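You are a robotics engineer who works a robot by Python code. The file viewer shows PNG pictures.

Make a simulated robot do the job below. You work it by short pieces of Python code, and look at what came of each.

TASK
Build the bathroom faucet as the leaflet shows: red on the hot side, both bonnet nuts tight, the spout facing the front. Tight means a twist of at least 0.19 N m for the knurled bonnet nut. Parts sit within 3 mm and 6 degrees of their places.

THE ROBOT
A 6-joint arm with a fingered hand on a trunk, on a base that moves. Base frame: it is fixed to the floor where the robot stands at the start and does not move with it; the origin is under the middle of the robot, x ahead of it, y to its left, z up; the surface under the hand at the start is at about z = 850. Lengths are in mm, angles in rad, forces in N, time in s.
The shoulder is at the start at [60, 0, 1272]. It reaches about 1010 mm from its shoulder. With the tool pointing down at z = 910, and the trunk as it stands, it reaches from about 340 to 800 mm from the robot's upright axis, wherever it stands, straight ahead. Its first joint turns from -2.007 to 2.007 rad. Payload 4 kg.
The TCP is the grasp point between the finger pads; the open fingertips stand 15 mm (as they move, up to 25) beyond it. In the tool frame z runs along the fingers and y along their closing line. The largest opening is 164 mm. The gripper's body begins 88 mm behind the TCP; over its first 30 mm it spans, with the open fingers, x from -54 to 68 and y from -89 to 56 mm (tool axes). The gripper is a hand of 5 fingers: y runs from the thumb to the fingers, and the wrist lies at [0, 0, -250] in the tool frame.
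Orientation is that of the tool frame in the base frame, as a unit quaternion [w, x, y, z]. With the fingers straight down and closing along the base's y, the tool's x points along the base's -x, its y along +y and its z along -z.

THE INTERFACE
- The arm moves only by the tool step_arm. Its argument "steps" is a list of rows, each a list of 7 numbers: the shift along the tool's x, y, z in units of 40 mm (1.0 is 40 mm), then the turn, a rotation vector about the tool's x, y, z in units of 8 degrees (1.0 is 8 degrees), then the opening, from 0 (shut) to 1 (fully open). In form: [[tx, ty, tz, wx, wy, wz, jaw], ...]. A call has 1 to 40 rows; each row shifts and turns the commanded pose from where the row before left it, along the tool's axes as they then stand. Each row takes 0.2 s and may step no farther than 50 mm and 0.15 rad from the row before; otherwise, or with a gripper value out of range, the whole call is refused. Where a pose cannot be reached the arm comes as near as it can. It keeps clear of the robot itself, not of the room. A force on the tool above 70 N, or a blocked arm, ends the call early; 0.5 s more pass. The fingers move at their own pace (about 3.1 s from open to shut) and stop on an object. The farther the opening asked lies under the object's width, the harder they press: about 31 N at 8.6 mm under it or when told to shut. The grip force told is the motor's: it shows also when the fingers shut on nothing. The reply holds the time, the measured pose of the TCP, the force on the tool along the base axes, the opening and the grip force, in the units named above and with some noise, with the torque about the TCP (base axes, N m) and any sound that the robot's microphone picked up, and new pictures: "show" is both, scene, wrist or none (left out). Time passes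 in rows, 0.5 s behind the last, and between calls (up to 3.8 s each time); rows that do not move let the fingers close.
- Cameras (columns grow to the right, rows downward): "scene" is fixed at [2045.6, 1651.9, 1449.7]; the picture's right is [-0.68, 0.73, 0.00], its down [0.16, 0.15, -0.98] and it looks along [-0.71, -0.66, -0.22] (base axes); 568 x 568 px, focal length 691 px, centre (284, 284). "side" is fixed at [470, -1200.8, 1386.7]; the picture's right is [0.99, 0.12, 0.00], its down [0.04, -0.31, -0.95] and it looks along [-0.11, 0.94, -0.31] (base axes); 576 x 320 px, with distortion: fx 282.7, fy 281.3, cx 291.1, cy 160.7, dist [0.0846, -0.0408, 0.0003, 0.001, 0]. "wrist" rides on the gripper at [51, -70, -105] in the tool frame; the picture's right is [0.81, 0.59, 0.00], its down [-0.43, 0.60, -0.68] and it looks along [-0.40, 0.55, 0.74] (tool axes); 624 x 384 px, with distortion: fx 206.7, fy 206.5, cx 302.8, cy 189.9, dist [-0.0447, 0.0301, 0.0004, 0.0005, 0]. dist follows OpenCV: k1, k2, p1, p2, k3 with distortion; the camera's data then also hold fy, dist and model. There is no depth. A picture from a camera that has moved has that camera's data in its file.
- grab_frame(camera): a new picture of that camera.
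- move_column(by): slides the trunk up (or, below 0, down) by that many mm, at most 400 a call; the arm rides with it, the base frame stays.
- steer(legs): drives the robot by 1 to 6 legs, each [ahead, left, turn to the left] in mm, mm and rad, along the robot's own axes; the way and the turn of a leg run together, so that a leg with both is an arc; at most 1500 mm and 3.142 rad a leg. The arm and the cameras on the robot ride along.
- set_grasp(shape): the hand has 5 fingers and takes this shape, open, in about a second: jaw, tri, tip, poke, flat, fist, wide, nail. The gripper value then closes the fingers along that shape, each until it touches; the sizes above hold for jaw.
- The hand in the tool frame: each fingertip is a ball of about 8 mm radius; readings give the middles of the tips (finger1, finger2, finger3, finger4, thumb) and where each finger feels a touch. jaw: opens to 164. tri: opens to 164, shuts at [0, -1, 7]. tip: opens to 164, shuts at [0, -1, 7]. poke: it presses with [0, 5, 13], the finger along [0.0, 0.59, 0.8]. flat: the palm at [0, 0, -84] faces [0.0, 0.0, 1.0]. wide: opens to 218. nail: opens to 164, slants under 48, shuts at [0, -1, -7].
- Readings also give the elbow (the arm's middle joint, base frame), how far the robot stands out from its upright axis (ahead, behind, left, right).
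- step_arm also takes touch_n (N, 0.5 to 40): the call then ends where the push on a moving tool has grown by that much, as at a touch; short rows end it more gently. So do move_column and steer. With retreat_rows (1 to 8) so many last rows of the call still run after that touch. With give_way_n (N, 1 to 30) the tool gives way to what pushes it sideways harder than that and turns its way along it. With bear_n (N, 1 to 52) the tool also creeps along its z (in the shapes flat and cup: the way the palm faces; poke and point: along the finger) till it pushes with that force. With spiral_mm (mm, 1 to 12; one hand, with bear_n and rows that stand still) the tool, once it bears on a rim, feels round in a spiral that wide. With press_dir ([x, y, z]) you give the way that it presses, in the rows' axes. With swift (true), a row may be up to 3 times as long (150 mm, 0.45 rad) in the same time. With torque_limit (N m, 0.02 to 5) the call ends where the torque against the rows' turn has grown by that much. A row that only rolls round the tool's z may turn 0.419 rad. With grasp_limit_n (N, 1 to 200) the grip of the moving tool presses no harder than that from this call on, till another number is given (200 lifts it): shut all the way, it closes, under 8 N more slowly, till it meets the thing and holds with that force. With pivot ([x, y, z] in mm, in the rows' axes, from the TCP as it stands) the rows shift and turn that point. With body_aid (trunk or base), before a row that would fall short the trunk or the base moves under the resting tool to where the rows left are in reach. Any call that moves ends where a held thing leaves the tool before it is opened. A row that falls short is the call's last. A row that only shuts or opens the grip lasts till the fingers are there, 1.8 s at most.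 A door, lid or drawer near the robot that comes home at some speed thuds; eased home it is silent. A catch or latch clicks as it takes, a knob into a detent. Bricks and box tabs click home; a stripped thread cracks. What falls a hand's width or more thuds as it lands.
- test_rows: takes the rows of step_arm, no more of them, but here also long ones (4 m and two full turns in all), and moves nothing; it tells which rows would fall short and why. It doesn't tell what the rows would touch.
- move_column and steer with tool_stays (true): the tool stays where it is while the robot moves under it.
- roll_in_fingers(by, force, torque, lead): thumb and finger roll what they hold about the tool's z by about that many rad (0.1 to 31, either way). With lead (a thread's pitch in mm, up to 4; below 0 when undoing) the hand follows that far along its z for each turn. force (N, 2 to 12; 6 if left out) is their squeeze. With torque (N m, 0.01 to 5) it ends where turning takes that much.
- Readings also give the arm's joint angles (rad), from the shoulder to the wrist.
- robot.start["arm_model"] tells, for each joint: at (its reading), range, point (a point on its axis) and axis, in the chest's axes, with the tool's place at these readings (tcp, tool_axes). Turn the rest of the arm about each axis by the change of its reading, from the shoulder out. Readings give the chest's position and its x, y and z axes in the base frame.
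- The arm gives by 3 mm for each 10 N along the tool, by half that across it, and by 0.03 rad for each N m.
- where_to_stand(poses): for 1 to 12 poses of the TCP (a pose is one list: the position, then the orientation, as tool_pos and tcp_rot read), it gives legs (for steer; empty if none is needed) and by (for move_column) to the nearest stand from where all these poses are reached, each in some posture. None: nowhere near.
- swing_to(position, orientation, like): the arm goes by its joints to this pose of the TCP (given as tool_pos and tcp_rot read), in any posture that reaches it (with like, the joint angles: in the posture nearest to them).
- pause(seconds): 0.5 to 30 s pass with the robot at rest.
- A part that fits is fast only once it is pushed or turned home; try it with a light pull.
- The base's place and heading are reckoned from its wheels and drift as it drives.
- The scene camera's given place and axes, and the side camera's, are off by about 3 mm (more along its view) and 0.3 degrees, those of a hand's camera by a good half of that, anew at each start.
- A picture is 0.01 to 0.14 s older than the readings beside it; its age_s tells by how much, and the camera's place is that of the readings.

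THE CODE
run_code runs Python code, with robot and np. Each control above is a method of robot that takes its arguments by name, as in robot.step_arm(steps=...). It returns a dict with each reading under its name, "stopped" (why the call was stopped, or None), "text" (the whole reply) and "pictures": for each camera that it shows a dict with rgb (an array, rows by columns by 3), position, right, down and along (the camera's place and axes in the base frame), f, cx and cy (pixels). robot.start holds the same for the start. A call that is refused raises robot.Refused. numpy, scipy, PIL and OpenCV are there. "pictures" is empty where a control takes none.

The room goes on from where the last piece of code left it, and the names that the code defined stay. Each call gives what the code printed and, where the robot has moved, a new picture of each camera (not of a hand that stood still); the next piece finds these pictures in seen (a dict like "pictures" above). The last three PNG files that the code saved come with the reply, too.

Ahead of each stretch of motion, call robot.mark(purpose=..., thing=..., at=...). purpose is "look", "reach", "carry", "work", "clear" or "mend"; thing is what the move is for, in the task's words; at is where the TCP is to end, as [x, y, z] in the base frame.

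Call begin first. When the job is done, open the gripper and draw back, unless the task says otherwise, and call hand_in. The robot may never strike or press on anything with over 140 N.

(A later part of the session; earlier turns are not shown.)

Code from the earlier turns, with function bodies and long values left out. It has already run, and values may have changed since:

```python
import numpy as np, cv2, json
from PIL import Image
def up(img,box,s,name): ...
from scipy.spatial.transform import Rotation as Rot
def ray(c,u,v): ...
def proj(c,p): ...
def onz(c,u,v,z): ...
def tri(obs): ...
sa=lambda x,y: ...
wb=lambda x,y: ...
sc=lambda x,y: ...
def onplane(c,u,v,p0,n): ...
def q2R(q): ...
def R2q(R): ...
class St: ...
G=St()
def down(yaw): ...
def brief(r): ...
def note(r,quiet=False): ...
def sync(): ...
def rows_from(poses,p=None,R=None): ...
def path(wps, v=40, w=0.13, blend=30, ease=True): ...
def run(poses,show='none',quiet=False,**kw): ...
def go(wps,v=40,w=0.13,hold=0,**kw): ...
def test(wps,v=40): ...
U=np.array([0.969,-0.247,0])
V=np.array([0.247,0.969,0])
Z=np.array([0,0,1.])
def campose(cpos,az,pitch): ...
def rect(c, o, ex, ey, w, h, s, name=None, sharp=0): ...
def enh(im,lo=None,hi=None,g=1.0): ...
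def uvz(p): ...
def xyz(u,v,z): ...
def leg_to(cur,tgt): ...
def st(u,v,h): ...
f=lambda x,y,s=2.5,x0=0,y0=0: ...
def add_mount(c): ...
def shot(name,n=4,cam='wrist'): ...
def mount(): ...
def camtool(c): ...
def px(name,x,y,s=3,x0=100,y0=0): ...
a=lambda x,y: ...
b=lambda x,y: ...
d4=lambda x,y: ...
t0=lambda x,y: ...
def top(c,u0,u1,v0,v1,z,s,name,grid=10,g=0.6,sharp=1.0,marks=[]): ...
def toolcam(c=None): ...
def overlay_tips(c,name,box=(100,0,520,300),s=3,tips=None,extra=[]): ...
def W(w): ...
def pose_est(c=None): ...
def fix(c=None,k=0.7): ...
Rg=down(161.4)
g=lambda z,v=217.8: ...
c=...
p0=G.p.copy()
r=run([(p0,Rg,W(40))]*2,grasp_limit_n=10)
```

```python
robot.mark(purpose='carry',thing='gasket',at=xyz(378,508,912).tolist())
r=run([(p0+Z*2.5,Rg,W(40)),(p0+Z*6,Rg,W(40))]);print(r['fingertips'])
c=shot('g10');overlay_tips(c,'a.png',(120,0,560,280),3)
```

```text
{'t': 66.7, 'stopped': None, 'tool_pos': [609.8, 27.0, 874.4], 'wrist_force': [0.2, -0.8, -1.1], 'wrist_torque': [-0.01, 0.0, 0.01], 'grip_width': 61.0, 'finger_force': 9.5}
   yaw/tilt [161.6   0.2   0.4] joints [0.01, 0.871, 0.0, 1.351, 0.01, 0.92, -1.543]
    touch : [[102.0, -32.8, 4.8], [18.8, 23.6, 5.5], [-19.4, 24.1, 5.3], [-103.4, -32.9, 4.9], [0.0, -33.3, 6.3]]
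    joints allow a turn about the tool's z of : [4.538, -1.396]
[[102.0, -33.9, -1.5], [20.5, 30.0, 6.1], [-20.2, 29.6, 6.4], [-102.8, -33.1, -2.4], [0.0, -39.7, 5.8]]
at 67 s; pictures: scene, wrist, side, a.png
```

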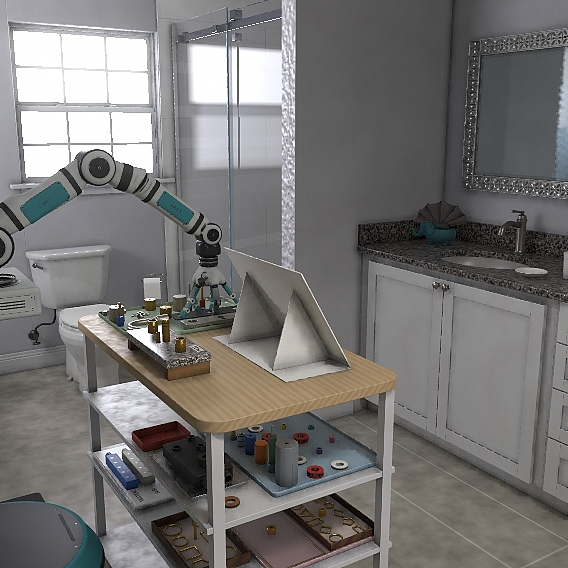

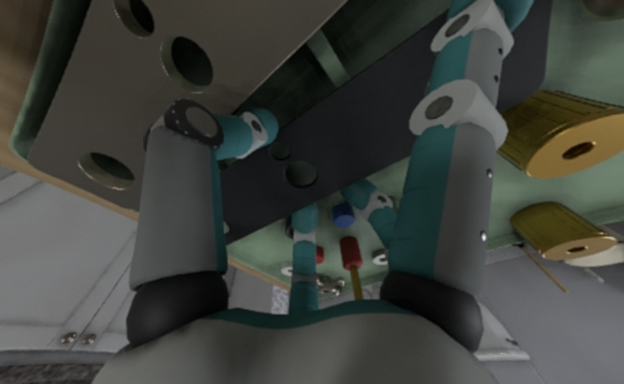

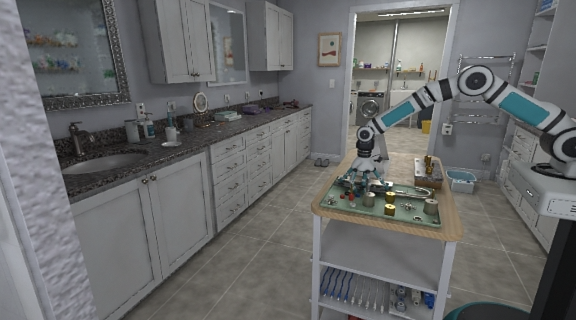

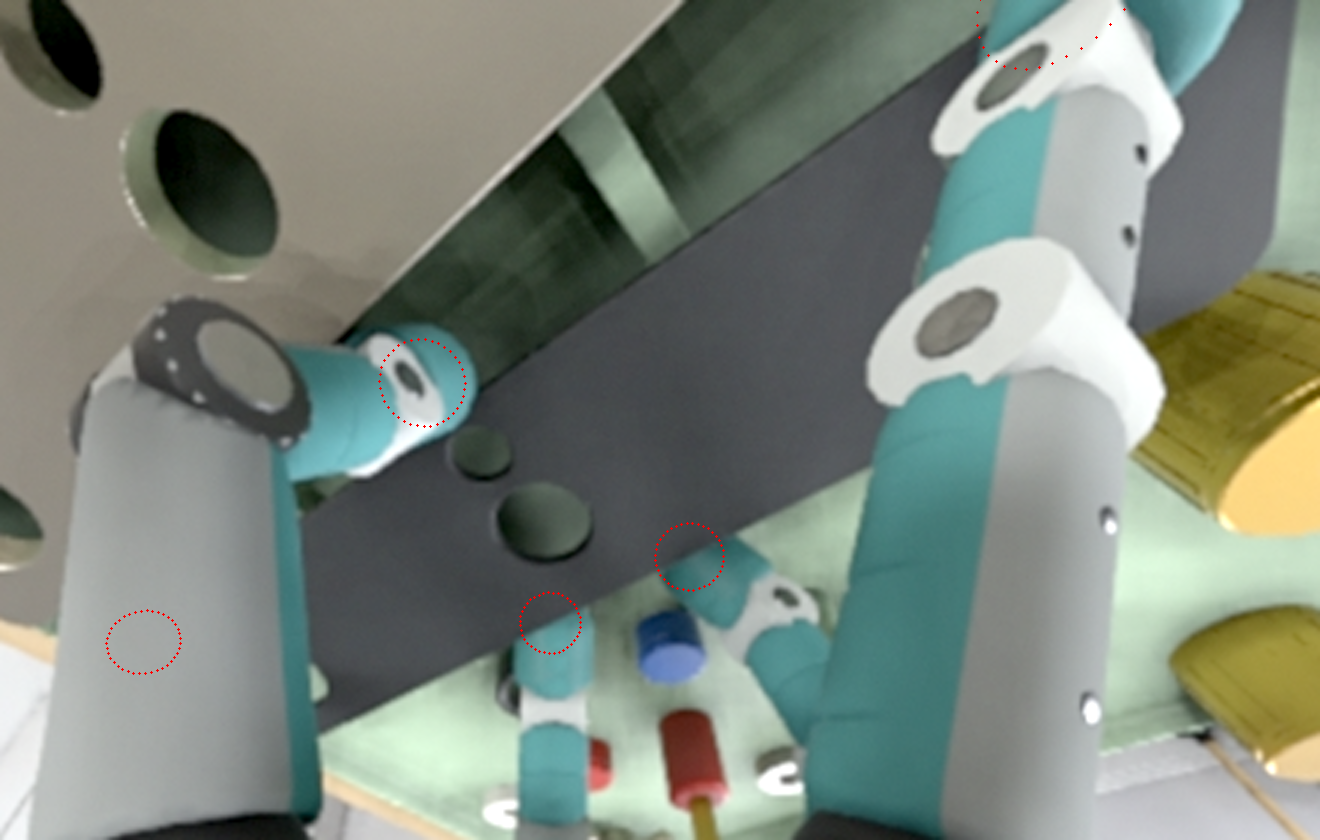

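```python
r=note(robot.pause(seconds=1.0));print(r['fingertips'])
c=shot('g11');overlay_tips(c,'a.png',(120,0,560,280),3)
```

```text
{'t': 67.7, 'stopped': None, 'tool_pos': [610.1, 28.2, 875.4], 'wrist_force': [0.0, -0.5, -1.3], 'wrist_torque': [-0.01, 0.01, -0.03], 'grip_width': 61.3, 'finger_force': 10.1}
   yaw/tilt [161.6   0.2   0.4] joints [0.01, 0.871, 0.0, 1.349, 0.01, 0.922, -1.543]
    mean force : [0.22, -0.05, -0.38]
    touch : [[101.6, -33.3, 4.9], [20.7, 23.9, 4.2], [-21.2, 23.5, 3.2], [-102.4, -33.1, 5.0], [-0.5, -34.0, 5.5]]
[[102.0, -33.9, -1.5], [20.0, 29.6, 5.5], [-20.9, 28.6, 5.1], [-102.8, -33.9, -2.1], [0.2, -39.8, 6.9]]
at 68 s; pictures: scene, wrist, side, a.png
```

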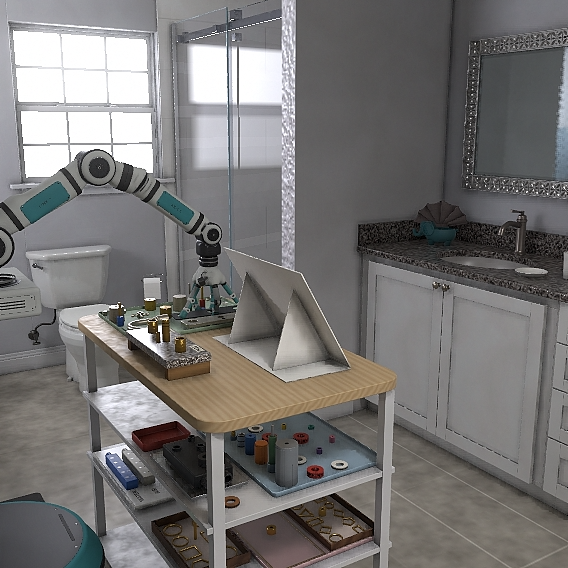

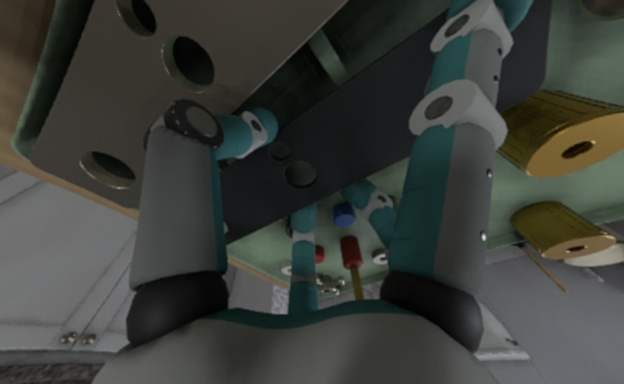

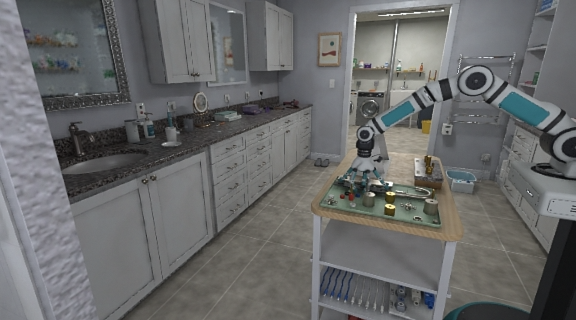

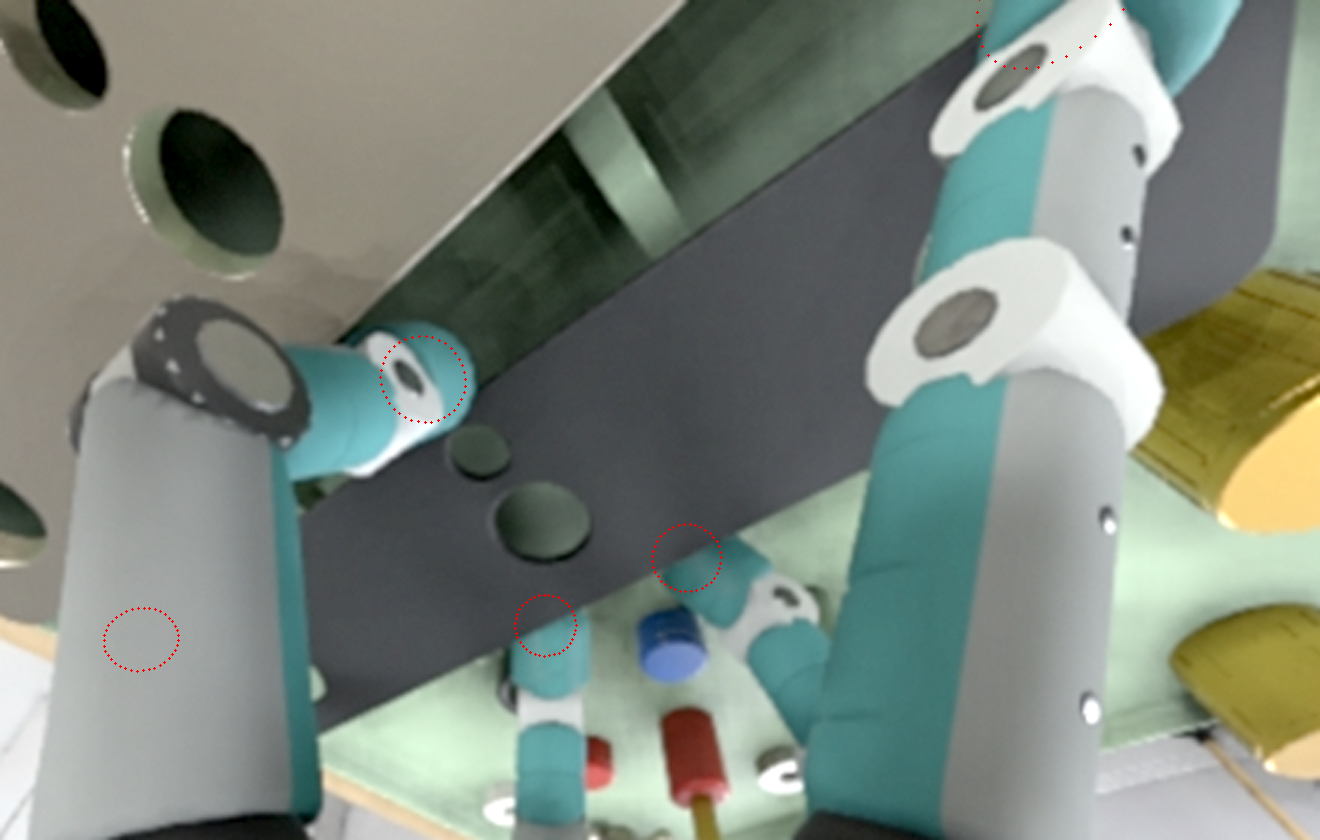

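```python
J=W(40)
r=go([(xyz(97,213.5,900),Rg,J,12),(xyz(110,216,985),Rg,J,25),(xyz(300,290,1020),down(112),J,32),(xyz(372,420,1020),down(84),J,32)],w=0.12);print(r['fingertips'])
c=shot('st1');up(enh(c['rgbf'],g=0.7),(60,0,520,300),3,'a.png')
```

```text
{'t': 71.2, 'stopped': 'stopped in row 16: the held thing left the tool; the commanded pose is now the measured one', 'tool_pos': [844.0, 73.0, 1017.7], 'wrist_force': [-1.3, 0.2, 0.2], 'wrist_torque': [-0.02, 0.02, 0.05], 'grip_width': 43.1, 'finger_force': 5.5}
   yaw/tilt [106.4   0.5   0.5] joints [0.265, 0.171, 0.0, 2.056, 0.016, 0.916, -0.841]
    joints allow a turn about the tool's z of : [3.84, -2.094]
    heard : thud
    stopped in row 16 : the held thing left the tool; the commanded pose is now the measured one
[[109.8, -34.8, -7.7], [16.7, 22.4, 7.4], [-17.2, 22.9, 7.4], [-109.5, -36.7, -7.6], [0.1, -30.0, 5.9]]
at 71 s; pictures: scene, wrist, side, a.png
```

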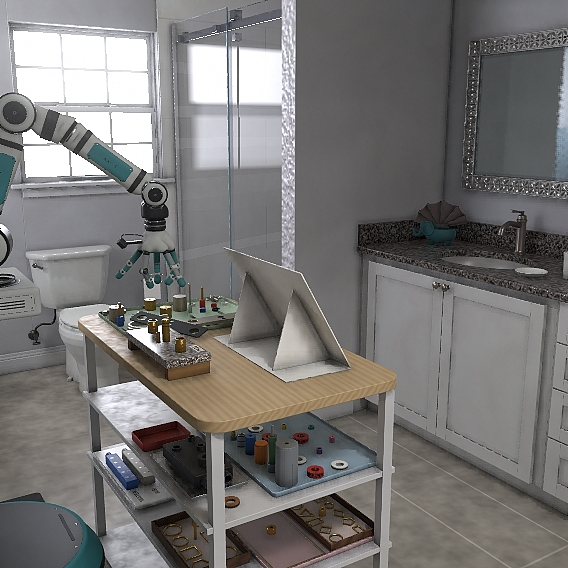

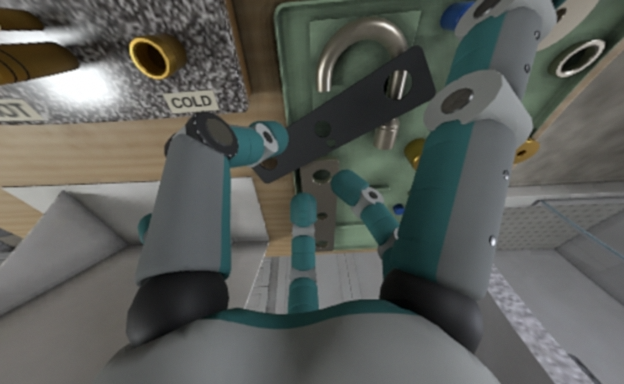

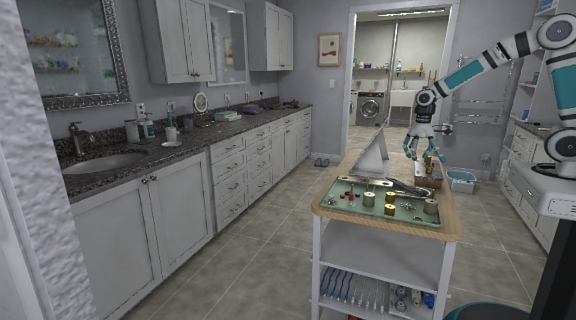

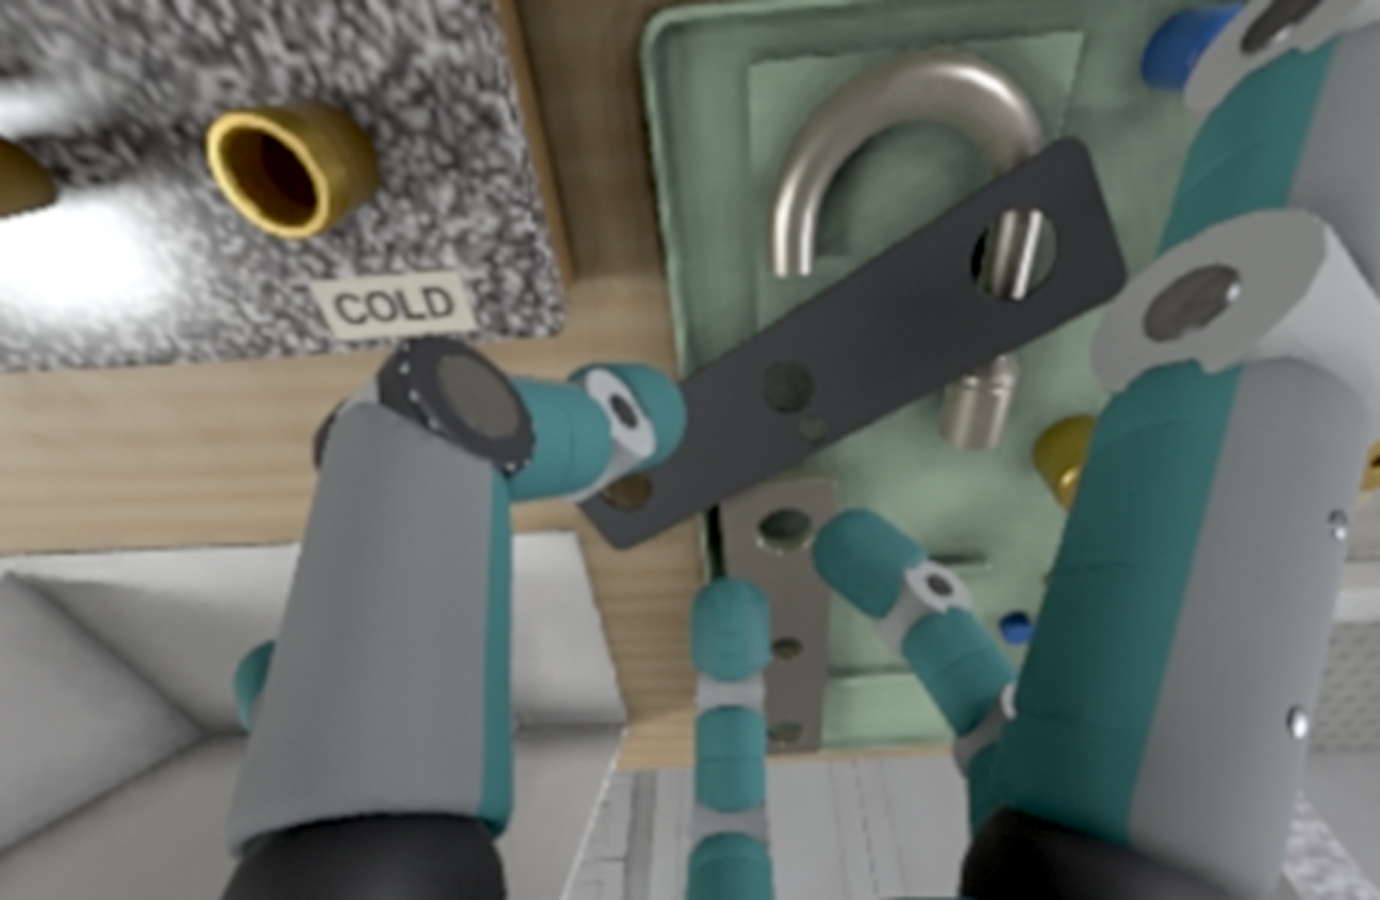

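```python
sync();fix(c,0.5)
from scipy.optimize import least_squares
s=lambda x,y:px('st1',x,y,3,60,0)
# gasket frame: x long, y toward the small hole, top face z=0
gm=np.array([[0,0,0],[0,21.5,0],[93.2,0,0],[-93.2,0,0],[123.3,30,0],[123.3,-23,0],[-123.3,30,0]],float)
io=[s(788,386),s(814,429),s(1014,255),s(626,487),s(1124,282),s(1078,139),s(622,548)]
wts=np.array([1,1,1,.3,.4,.4,.4])
def res(x):
    R=Rot.from_rotvec(x[3:]);P3=x[:3]+R.apply(gm)
    return ((proj(G.pics['st1'],P3)-np.array([o[1:] for o in io]))*wts[:,None]).ravel()
for R0 in [Rot.from_euler('ZX',[-64,180],degrees=True)]:
    o=least_squares(res,np.r_[xyz(285,270,880),R0.as_rotvec()]);Rga=Rot.from_rotvec(o.x[3:]);pga=o.x[:3]
    print(uvz(pga),res(o.x).round(1));print([uvz(pga+Rga.apply(q)) for q in gm]);print('normal',Rga.apply([0,0,-1]))
sc_=shot('s_drop',8,'scene');up(sc_['rgb'],(95,280,245,360),9,'b.png')
sd_=shot('d_drop',8,'side');up(sd_['rgb'],(315,150,455,230),9,'c.png')
top(c,150,450,130,480,880,3.2,'a.png')
```

```text
[278.7 291.  879.7] [ 0.3  0.3  0.2 -0.5 -0.7  0.4 -0.1 -0.3  0.4  0.2  0.5 -0.7 -0.4  0.5]
[array([278.7, 291. , 879.7]), array([260.2, 280.6, 882.9]), array([325.3, 210.6, 887.3]), array([232.2, 371.4, 872.2]), array([314.5, 170.1, 894.2]), array([360.2, 195.8, 886.4]), array([191.3, 382.8, 874.1])]
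normal [0.12024002 0.11750909 0.98576567]
at 71 s; pictures: b.png, c.png, a.png
```

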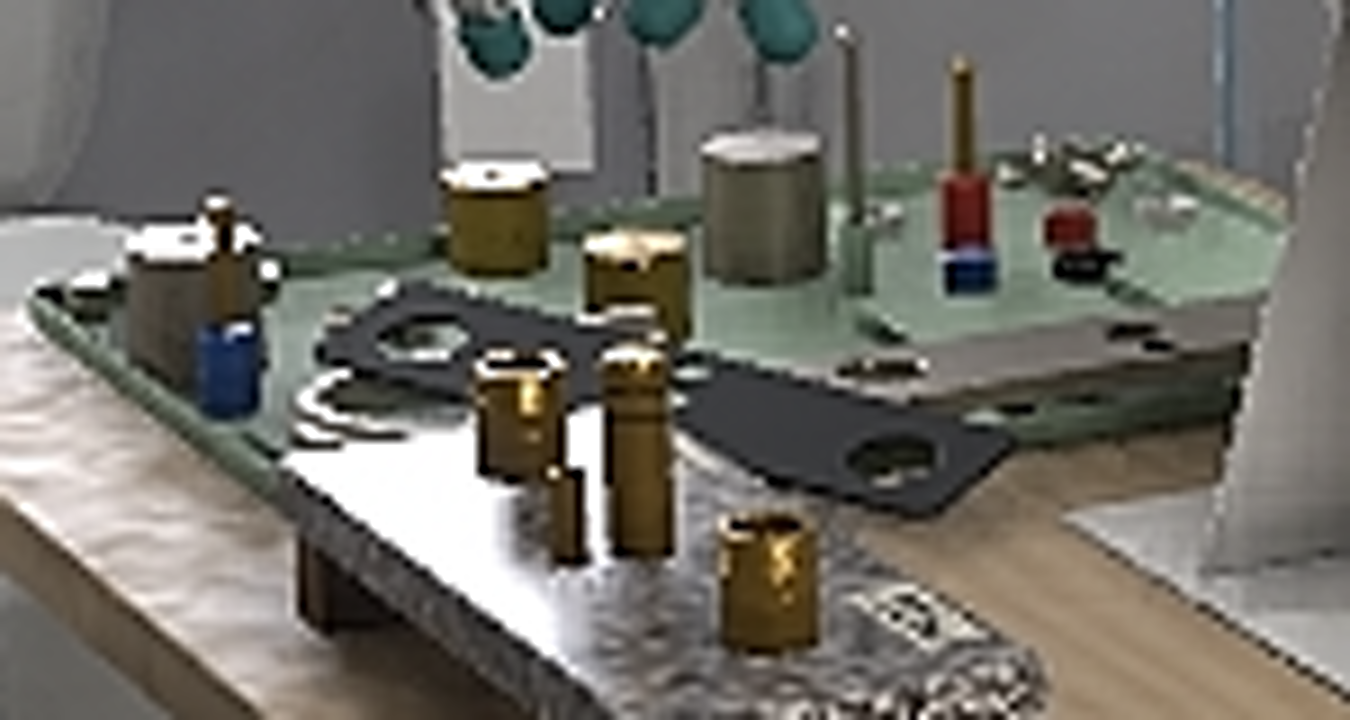

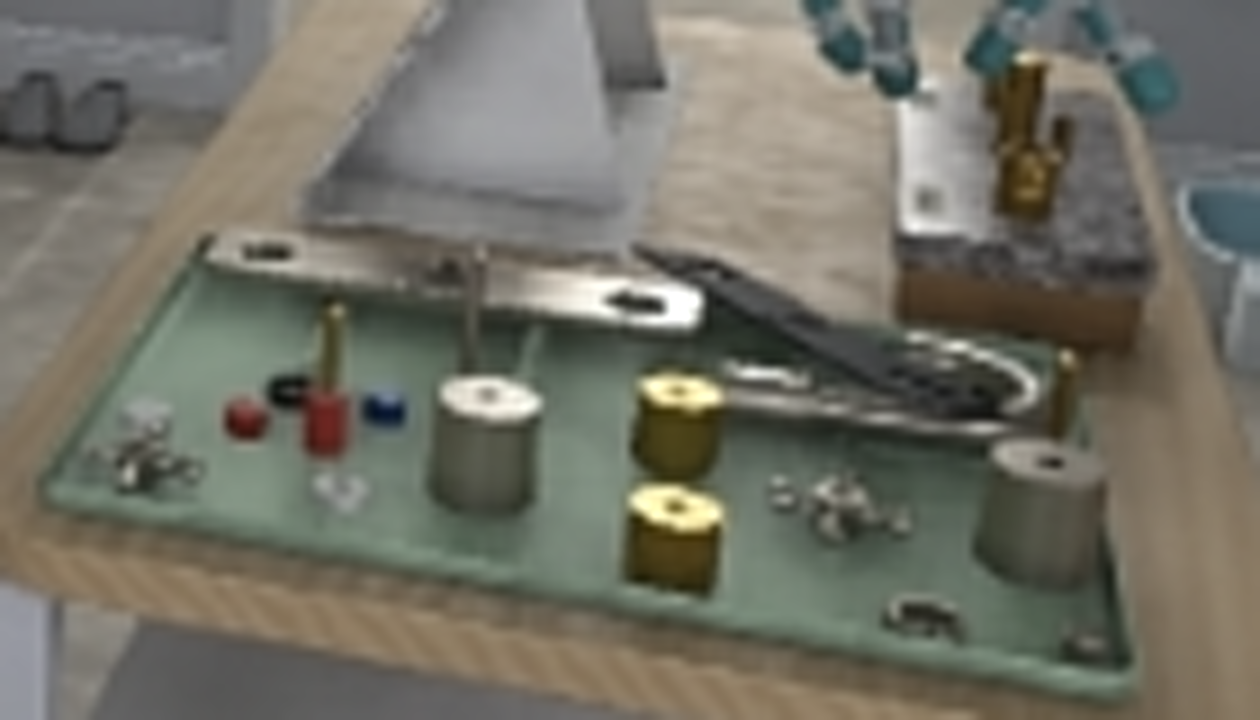

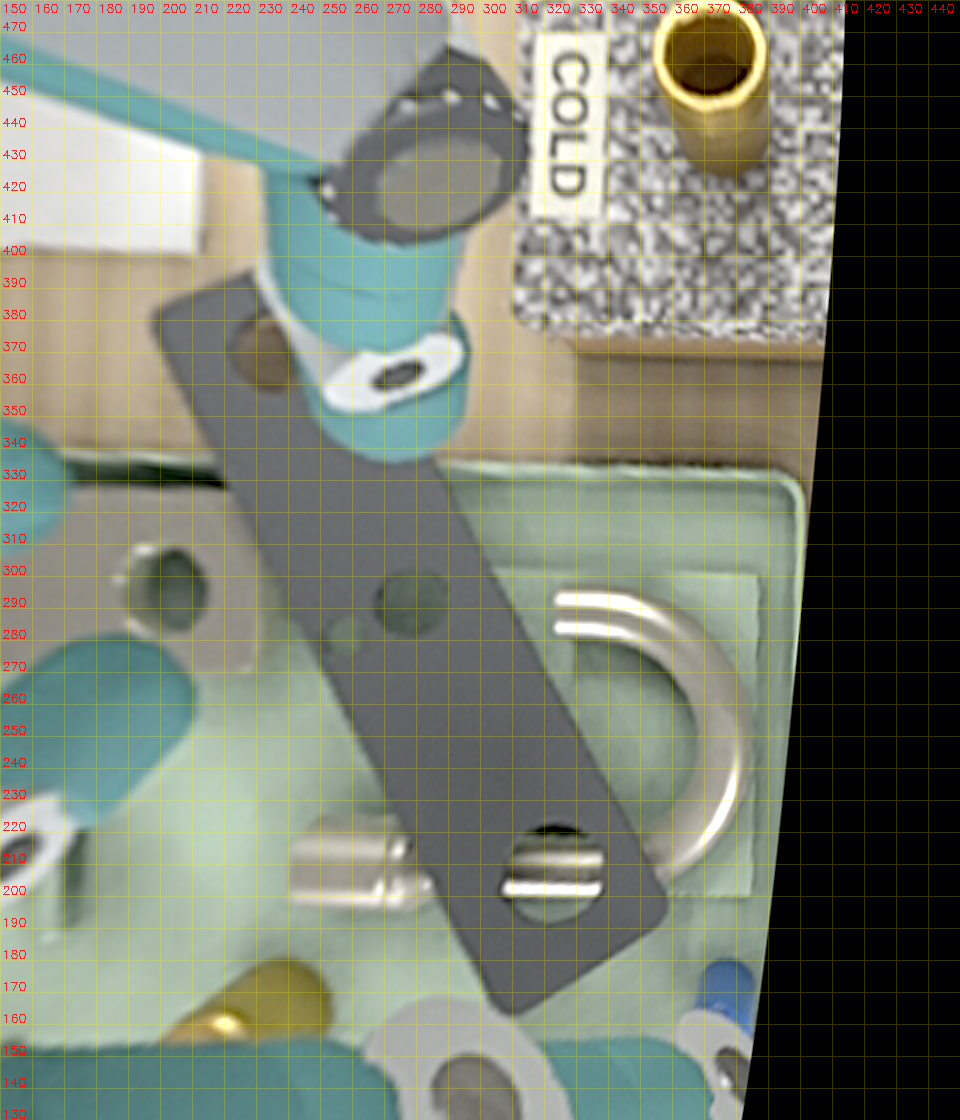

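```python
robot.mark(purpose='mend',thing='gasket',at=xyz(207,378,882).tolist())
Rq=down(60.7)
r=go([(xyz(250,350,965),Rq,W(35))],v=25,w=0.13,grasp_limit_n=200,hold=1);print(r['fingertips'])
c=shot('q1');up(enh(c['rgbf'],g=0.7),(100,0,520,300),3,'a.png')
top(c,160,360,230,440,876,5,'b.png')
```

```text
{'t': 73.3, 'stopped': None, 'tool_pos': [790.7, 123.5, 965.9], 'wrist_force': [-0.3, 0.0, -0.2], 'wrist_torque': [-0.06, 0.03, 0.0], 'grip_width': 36.5, 'finger_force': 0.2}
   yaw/tilt [60.4 -0.2 -0.4] joints [0.286, 0.426, 0.0, 1.852, -0.003, 0.869, -0.047]
    joints allow a turn about the tool's z of : [2.967, -2.967]
[[111.5, -35.9, -11.3], [15.2, 19.6, 7.4], [-14.2, 20.7, 6.9], [-112.3, -37.2, -11.5], [0.2, -25.8, 6.3]]
at 73 s; pictures: scene, wrist, side, a.png, b.png
```

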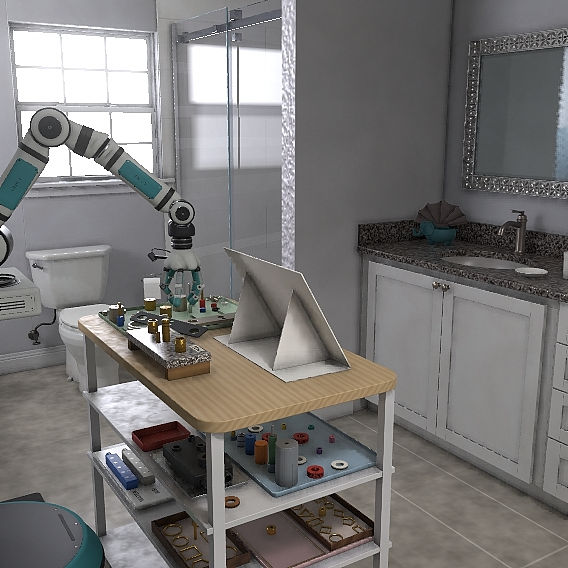

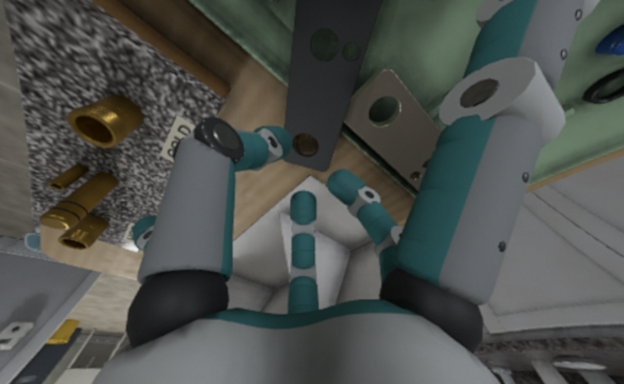

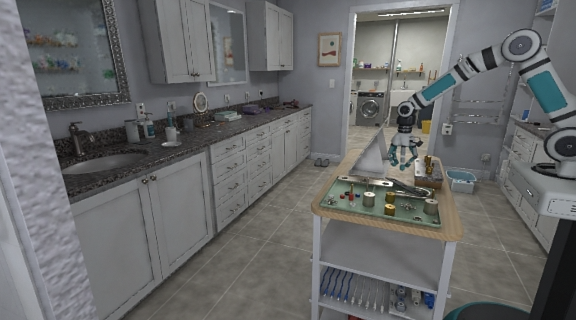

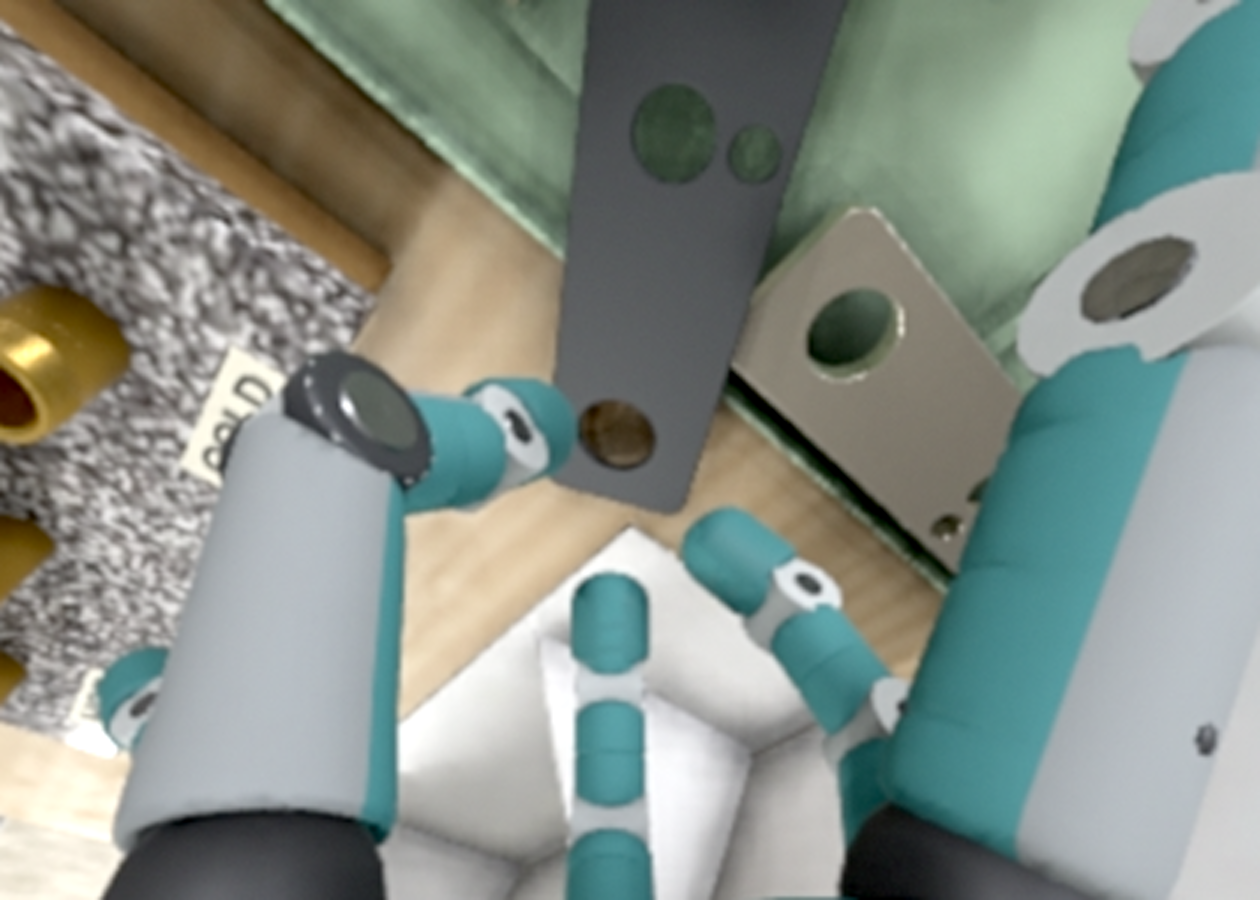

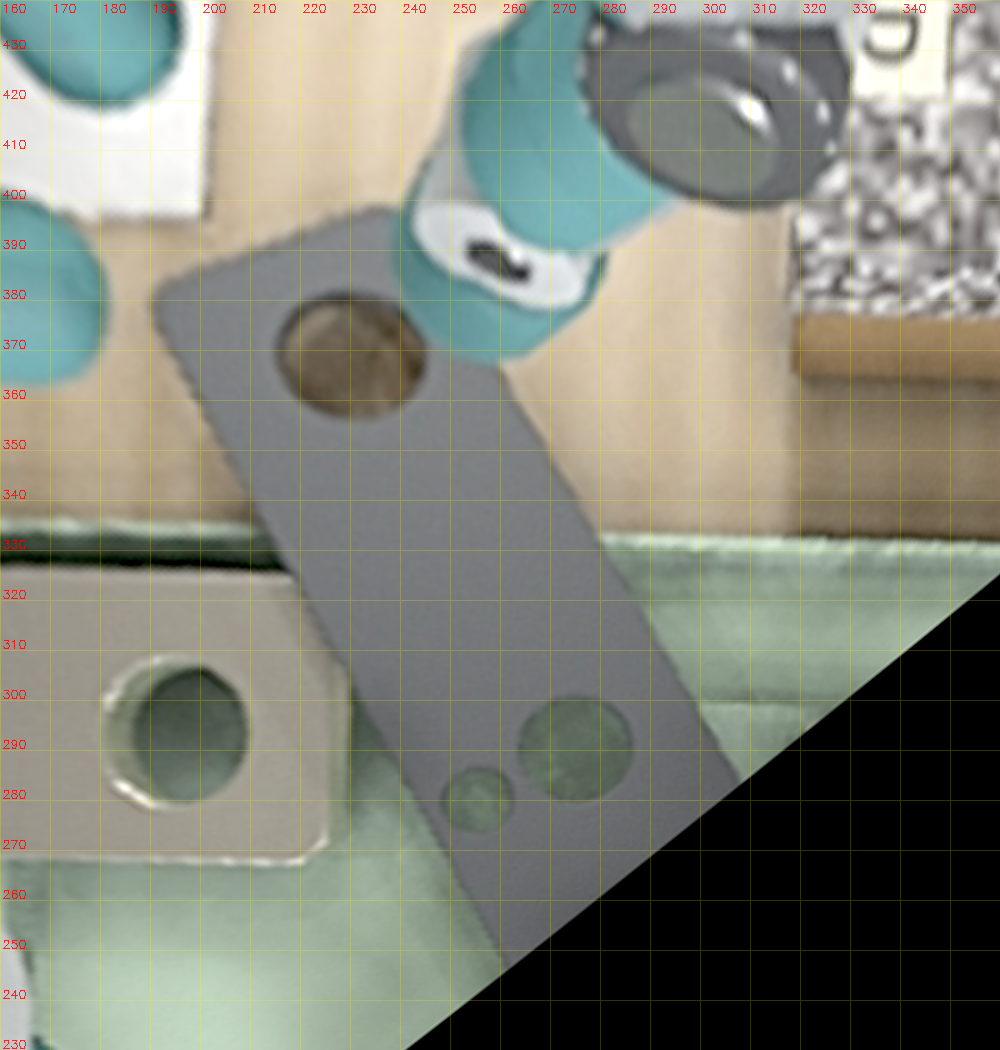

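```python
from scipy.ndimage import map_coordinates, gaussian_filter
def handmask(c):
    # teal and the big near links: rough mask from colour
    im=c['rgbf'];r_,g_,b_=im[...,0],im[...,1],im[...,2]
    m=((g_-r_>18)&(b_-r_>18)&(abs(g_-b_)<22)).astype(np.uint8)
    return cv2.dilate(m,np.ones((7,7),np.uint8))>0
def edges(c,P3,T3,rng=3.0,pol=None,chan=None):
    # for model points P3 with tangents T3: the strongest edge along the picture normal
    im=np.sqrt(c['rgbf']+4)*12 if chan is None else chan(c['rgbf'])[...,None]
    uv=np.atleast_2d(proj(c,P3));uv2=np.atleast_2d(proj(c,P3+0.05*T3));t=uv2-uv;t/=np.linalg.norm(t,axis=1)[:,None];n=np.stack([t[:,1],-t[:,0]],1)
    ss=np.arange(-rng-0.5,rng+0.51,0.125)
    q=uv[:,None,:]+ss[None,:,None]*n[:,None,:]
    pr=np.stack([map_coordinates(im[...,k],[q[...,1],q[...,0]],order=3,mode='nearest') for k in range(im.shape[2])],-1)
    d=pr[:,8:]-pr[:,:-8];s2=ss[4:-4]
    gmag=np.linalg.norm(d,axis=-1) if pol is None else np.maximum(pol*d.mean(-1),0)
    gw=gmag*np.exp(-0.5*(s2/(rng*1.2))**2)
    i=gw.argmax(1)
    for _ in range(4):
        i=np.clip(i,1,len(s2)-2);a_=np.arange(len(i));i=i+(gmag[a_,i+1]>gmag[a_,i]).astype(int)-(gmag[a_,i-1]>gmag[a_,i]).astype(int)
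    i=np.clip(i,0,len(s2)-1)
    pt=uv+s2[i][:,None]*n;st=gmag[np.arange(len(i)),i]
    H,Wd=im.shape[:2]
    ok=(i>0)&(i<len(s2)-1)&(uv[:,0]>4)&(uv[:,0]<Wd-5)&(uv[:,1]>4)&(uv[:,1]<H-5)&(st>2.0)
    if 'hm' not in c: c['hm']=handmask(c)
    ii=np.clip(uv.round().astype(int),0,[Wd-1,H-1]);ok&=~c['hm'][ii[:,1],ii[:,0]]
    return pt,n,ok,st
def fit(model,x0,cams,rngs=(4,2.5,1.5,1.2),prior=None,pol=None,chan=None,sel=None,verbose=True):
    x=np.array(x0,float)
    for rg in rngs:
        data=[]
        for c in cams:
            P3,T3=model(x,c);pt,n,ok,st=edges(c,P3,T3,rg,pol,chan)
            if sel is not None: ok&=sel(c,P3,pt)
            data.append((c,pt,n,ok))
        def res(x):
            o=[]
            for c,pt,n,ok in data:
                P3,_=model(x,c);o.append((((np.atleast_2d(proj(c,P3))-pt)*n).sum(1))[ok])
            o=np.concatenate(o);o=np.sign(o)*np.sqrt(2*0.09*np.log1p(o*o/0.09/2*2)/2*2)
            return np.concatenate([o,prior(x)]) if prior else o
        x=least_squares(res,x,x_scale='jac').x
    if verbose: print('fit n',[int(d[3].sum()) for d in data],'rms px',np.sqrt(np.mean(res(x)**2)).round(2))
    G.fitdata=data
    return x
def circ(cn,r,n=40,a0=0,a1=360,ex=np.array([1.,0,0]),ey=np.array([0,1.,0])):
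    a=np.radians(np.linspace(a0,a1,n,endpoint=False)+ (a1-a0)/n/2)
    return np.array(cn)+r*(np.outer(np.cos(a),ex)+np.outer(np.sin(a),ey)),np.outer(-np.sin(a),ex)+np.outer(np.cos(a),ey)
def line(p,q,n):
    p=np.array(p,float);q=np.array(q,float);t=(np.arange(n)+.5)/n
    return p+np.outer(t,q-p),np.tile((q-p)/np.linalg.norm(q-p),(n,1))
def cat(L): return np.concatenate([l[0] for l in L]),np.concatenate([l[1] for l in L])
def draw(c,P3s,name=None,box=None,s=4,g=0.7,pad=25,cols=[(255,0,0),(255,255,0),(0,255,255),(255,0,255)]):
    uvs=[np.atleast_2d(proj(c,P)) for P in P3s];al=np.concatenate(uvs);H,Wd=c['rgbf'].shape[:2]
    if box is None: box=(int(max(0,al[:,0].min()-pad)),int(max(0,al[:,1].min()-pad)),int(min(Wd,al[:,0].max()+pad)),int(min(H,al[:,1].max()+pad)))
    x0,y0,x1,y1=box
    im=np.ascontiguousarray(cv2.resize(enh(c['rgbf'][y0:y1,x0:x1],g=g),None,fx=s,fy=s,interpolation=cv2.INTER_CUBIC))
    for k,uv in enumerate(uvs):
        for q in uv:
            if abs(q).max()<2000: cv2.circle(im,(int(((q[0]-x0+.5)*s-.5)*16),int(((q[1]-y0+.5)*s-.5)*16)),20,cols[k%len(cols)],-1,cv2.LINE_AA,4)
    if name: Image.fromarray(im).save(name)
    return im
def side_by_side(ims,name):
    h=max(i.shape[0] for i in ims);Image.fromarray(np.concatenate([np.pad(i,((0,h-i.shape[0]),(0,6),(0,0))) for i in ims],1)).save(name)
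def plate_outline(L=124.5,y0=-24.5,y1=31.5,rb=14.6,rc=10.6,rs=6.2,sp=93.2):
    return cat([circ([0,0,0],rc,24),circ([0,21.5,0],rs,14),circ([sp,0,0],rb,30),circ([-sp,0,0],rb,30),
      line([-L+8,y0,0],[L-8,y0,0],50),line([-L+8,y1,0],[L-8,y1,0],50),line([L,y0+8,0],[L,y1-8,0],12),line([-L,y0+8,0],[-L,y1-8,0],12)])
GO=plate_outline()
def rigid(O3):
    def m(x,c):
        R=Rot.from_rotvec(x[3:6]);return x[:3]+R.apply(O3[0]),R.apply(O3[1])
    return m
q=lambda x,y:px('q1',x,y)
print([ (uvz(tri(o)[0]),tri(o)[1]) for o in ([s(788,386),q(675,133)],[s(814,429),q(755,153)],[s(626,487),q(617,434)],[s(622,548),q(679,512)])])
x=fit(rigid(GO),np.r_[pga-U*3-Z*2,Rga.as_rotvec()],[G.pics['st1'],G.pics['q1']],rngs=(6,4,3,2,1.5))
pga=x[:3];Rga=Rot.from_rotvec(x[3:]);nn=Rga.apply([0,0,-1]);print(uvz(pga),[uvz(pga+Rga.apply(k)) for k in gm],nn@U,nn@V)
side_by_side([draw(G.pics[k],[rigid(GO)(x,0)[0]],s=3.5) for k in('st1','q1')],'a.png')
```

```text
[(array([274.3, 290.2, 869.7]), [0.5, 0.5]), (array([255.9, 279.9, 876.6]), [0.4, 0.4]), (array([227.3, 372.2, 867.5]), [0.3, 0.3]), (array([183.9, 384.6, 864. ]), [1.1, 1.1])]
fit n [134, 114] rms px 0.49
[276.8 290.6 879.6] [array([276.8, 290.6, 879.6]), array([258.5, 279.9, 883.2]), array([324.4, 210.8, 887.2]), array([229.2, 370.3, 872. ]), array([314.2, 170.2, 894.7]), array([359.4, 196.4, 885.8]), array([188.2, 381.3, 874.5])] 0.10336644224138569 0.1553268328712791
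at 73 s; pictures: none, as the robot has not moved
```

```python
side_by_side([draw(G.pics[k],[rigid(GO)(x,0)[0]],s=3.5) for k in('st1','q1')],'a1.png')
for k in ('st1','q1'):
    c=G.pics[k];print(k,uvz(c['position']),uvz(c['tp']),uvz(camtool(c)[0]))
    xx=fit(rigid(GO),x,[c],rngs=(3,2,1.5));R_=Rot.from_rotvec(xx[3:]);nn=R_.apply([0,0,-1]);print(uvz(xx[:3]),uvz(xx[:3]+R_.apply(gm[3])),nn@U,nn@V)
```

```text
st1 [ 399.3  307.8 1123.1] [ 312.9  315.  1017.7] [ 314.1  315.3 1018. ]
fit n [169] rms px 0.42
[279.2 292.5 879.5] [232.1 372.3 870.1] 0.2109385290187451 0.23593483070715676
q1 [ 302.4  281.4 1070.5] [248.8 350.8 965.9] [250.  348.9 965.4]
fit n [124] rms px 0.41
[276.8 290.2 885. ] [230.  370.  873.6] 0.119125800887801 0.2087189266214171
at 73 s; pictures: none, as the robot has not moved
```

View /workdir/runs/start0/a1.png

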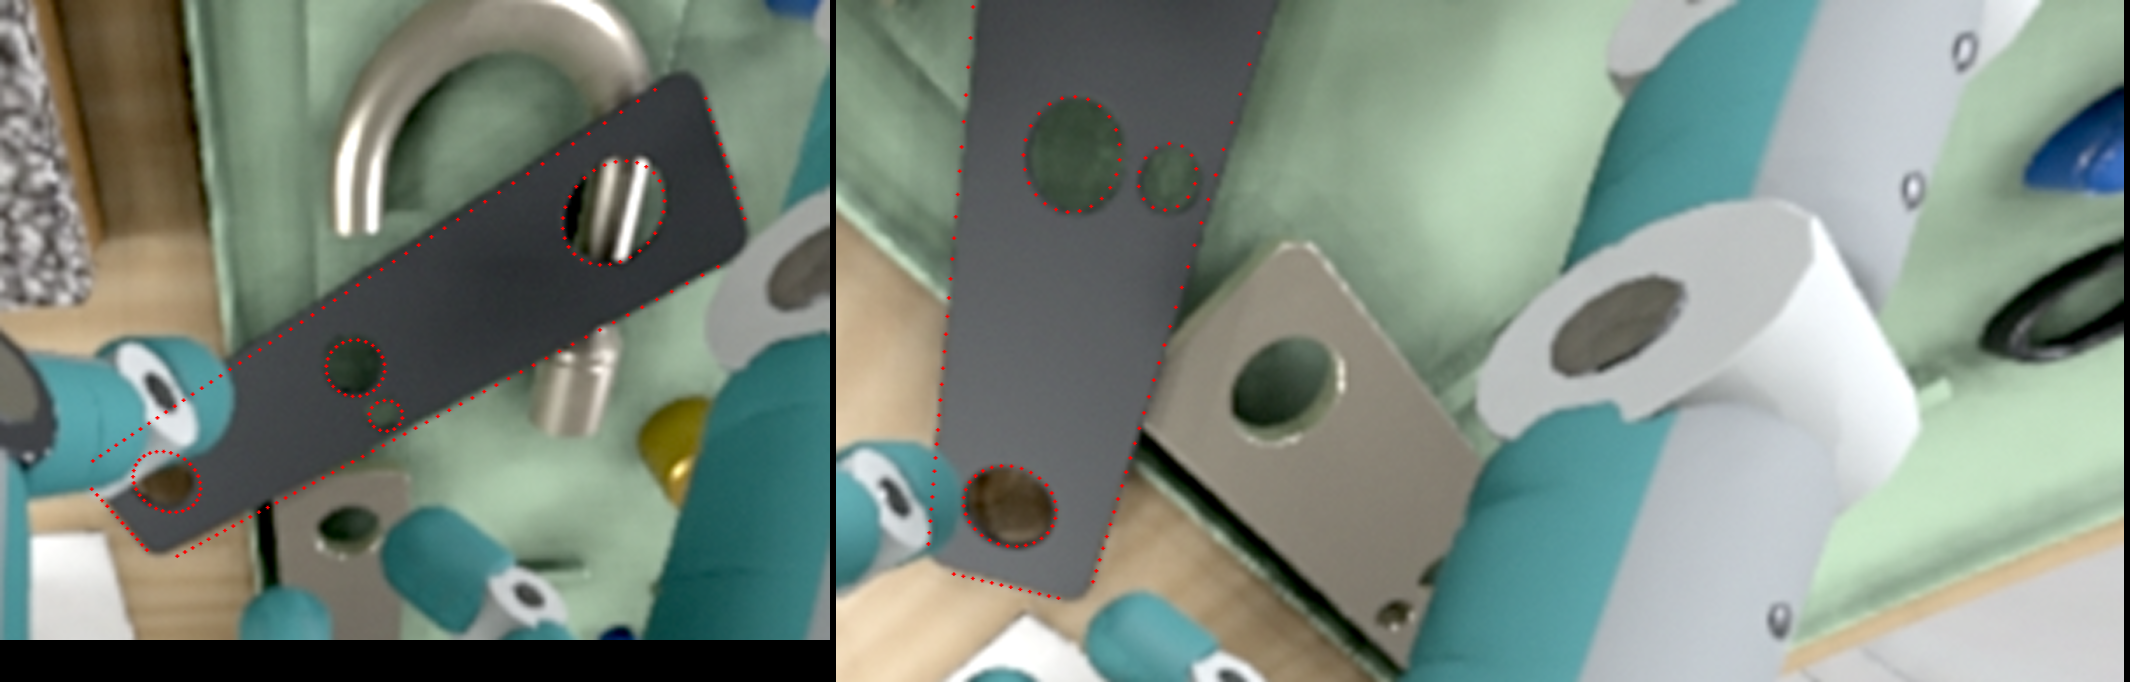

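```python
def plate_geom(L,y0,y1,rb,rc,rs,sp,ys=21.5):
    Ls=[];
    for cn,r_,n in(([0,0,0],rc,24),([0,ys,0],rs,14),([sp,0,0],rb,30),([-sp,0,0],rb,30)):
        P_,T_=circ(cn,r_,n);Ls.append((P_,T_,(np.array(cn)-P_)/r_))
    for p_,q_,n,m in(([-L+8,y0,0],[L-8,y0,0],50,[0,-1,0]),([-L+8,y1,0],[L-8,y1,0],50,[0,1,0]),([L,y0+8,0],[L,y1-8,0],12,[1,0,0]),([-L,y0+8,0],[-L,y1-8,0],12,[-1,0,0])):
        P_,T_=line(p_,q_,n);Ls.append((P_,T_,np.tile(np.array(m,float),(n,1))))
    return [np.concatenate([l[k] for l in Ls]) for k in range(3)]
def sil(geom,th,p,R,c):
    P_,T_,N_=geom;Pw=p+R.apply(P_);Nw=R.apply(N_);nz=R.apply([0,0,1.]);nz=nz*np.sign((c['position']-p)@nz)
    vis=((c['position']-Pw)*Nw).sum(1)>0
    return Pw-np.outer(vis*th,nz),R.apply(T_)
# size of the gasket from the views in which it lay flat, top at 868
def mg(x,c):
    i=[id(k) for k in cams].index(id(c));d=x[8+3*i:11+3*i]
    return sil(plate_geom(*x[:7]),x[7],xyz(d[0],d[1],868.0),Rot.from_euler('z',d[2]-14.3,degrees=True),c)
cams=[G.pics[k] for k in('t2','g1','g2','g4','g7')]
x0=[124.5,-24.5,31.5,14.6,10.6,6.2,93.2,3, 100.3,212.6,-1.4, 100.3,212.6,-1.4, 99.5,212.6,-1.4, 97.5,217.3,-3.6, 96.5,218.5,-4.2]
xg=fit(mg,x0,cams,rngs=(3,2,1.5));print(xg.round(2))
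side_by_side([draw(c,[mg(xg,c)[0]],s=2.5,box=(190,0,480,250)) for c in cams[:2]],'a.png')
GG=plate_geom(*xg[:7])
mq=lambda x,c:sil(GG,xg[7],x[:3],Rot.from_rotvec(x[3:6]),c)
for ks in (['st1'],['q1'],['st1','q1']):
    xx=fit(mq,x,[G.pics[k] for k in ks],rngs=(3,2,1.5));R_=Rot.from_rotvec(xx[3:]);nn=R_.apply([0,0,-1]);print(uvz(xx[:3]),uvz(xx[:3]+R_.apply(gm[3])),(nn@U).round(3),(nn@V).round(3))
side_by_side([draw(G.pics[k],[mq(xx,G.pics[k])[0]],s=3) for k in('st1','q1')],'b.png')
```

```text
fit n [190, 139, 123, 160, 93] rms px 0.35
[125.05 -25.37  31.64  14.48  10.58   6.08  94.51   2.17  99.83 212.04
  -1.52  99.66 212.23  -1.6   98.41 211.72  -1.84  96.76 216.4   -3.78
  96.14 218.39  -4.43]
fit n [172] rms px 0.39
[278.1 291.6 878.2] [231.4 371.8 869.7] 0.161 0.196
fit n [109] rms px 0.4
[276.3 289.9 881.3] [229.4 369.9 871.4] 0.135 0.198
fit n [163, 99] rms px 0.47
[276.8 291.  878.3] [228.8 370.5 870. ] 0.149 0.192
at 73 s; pictures: a.png, b.png
```

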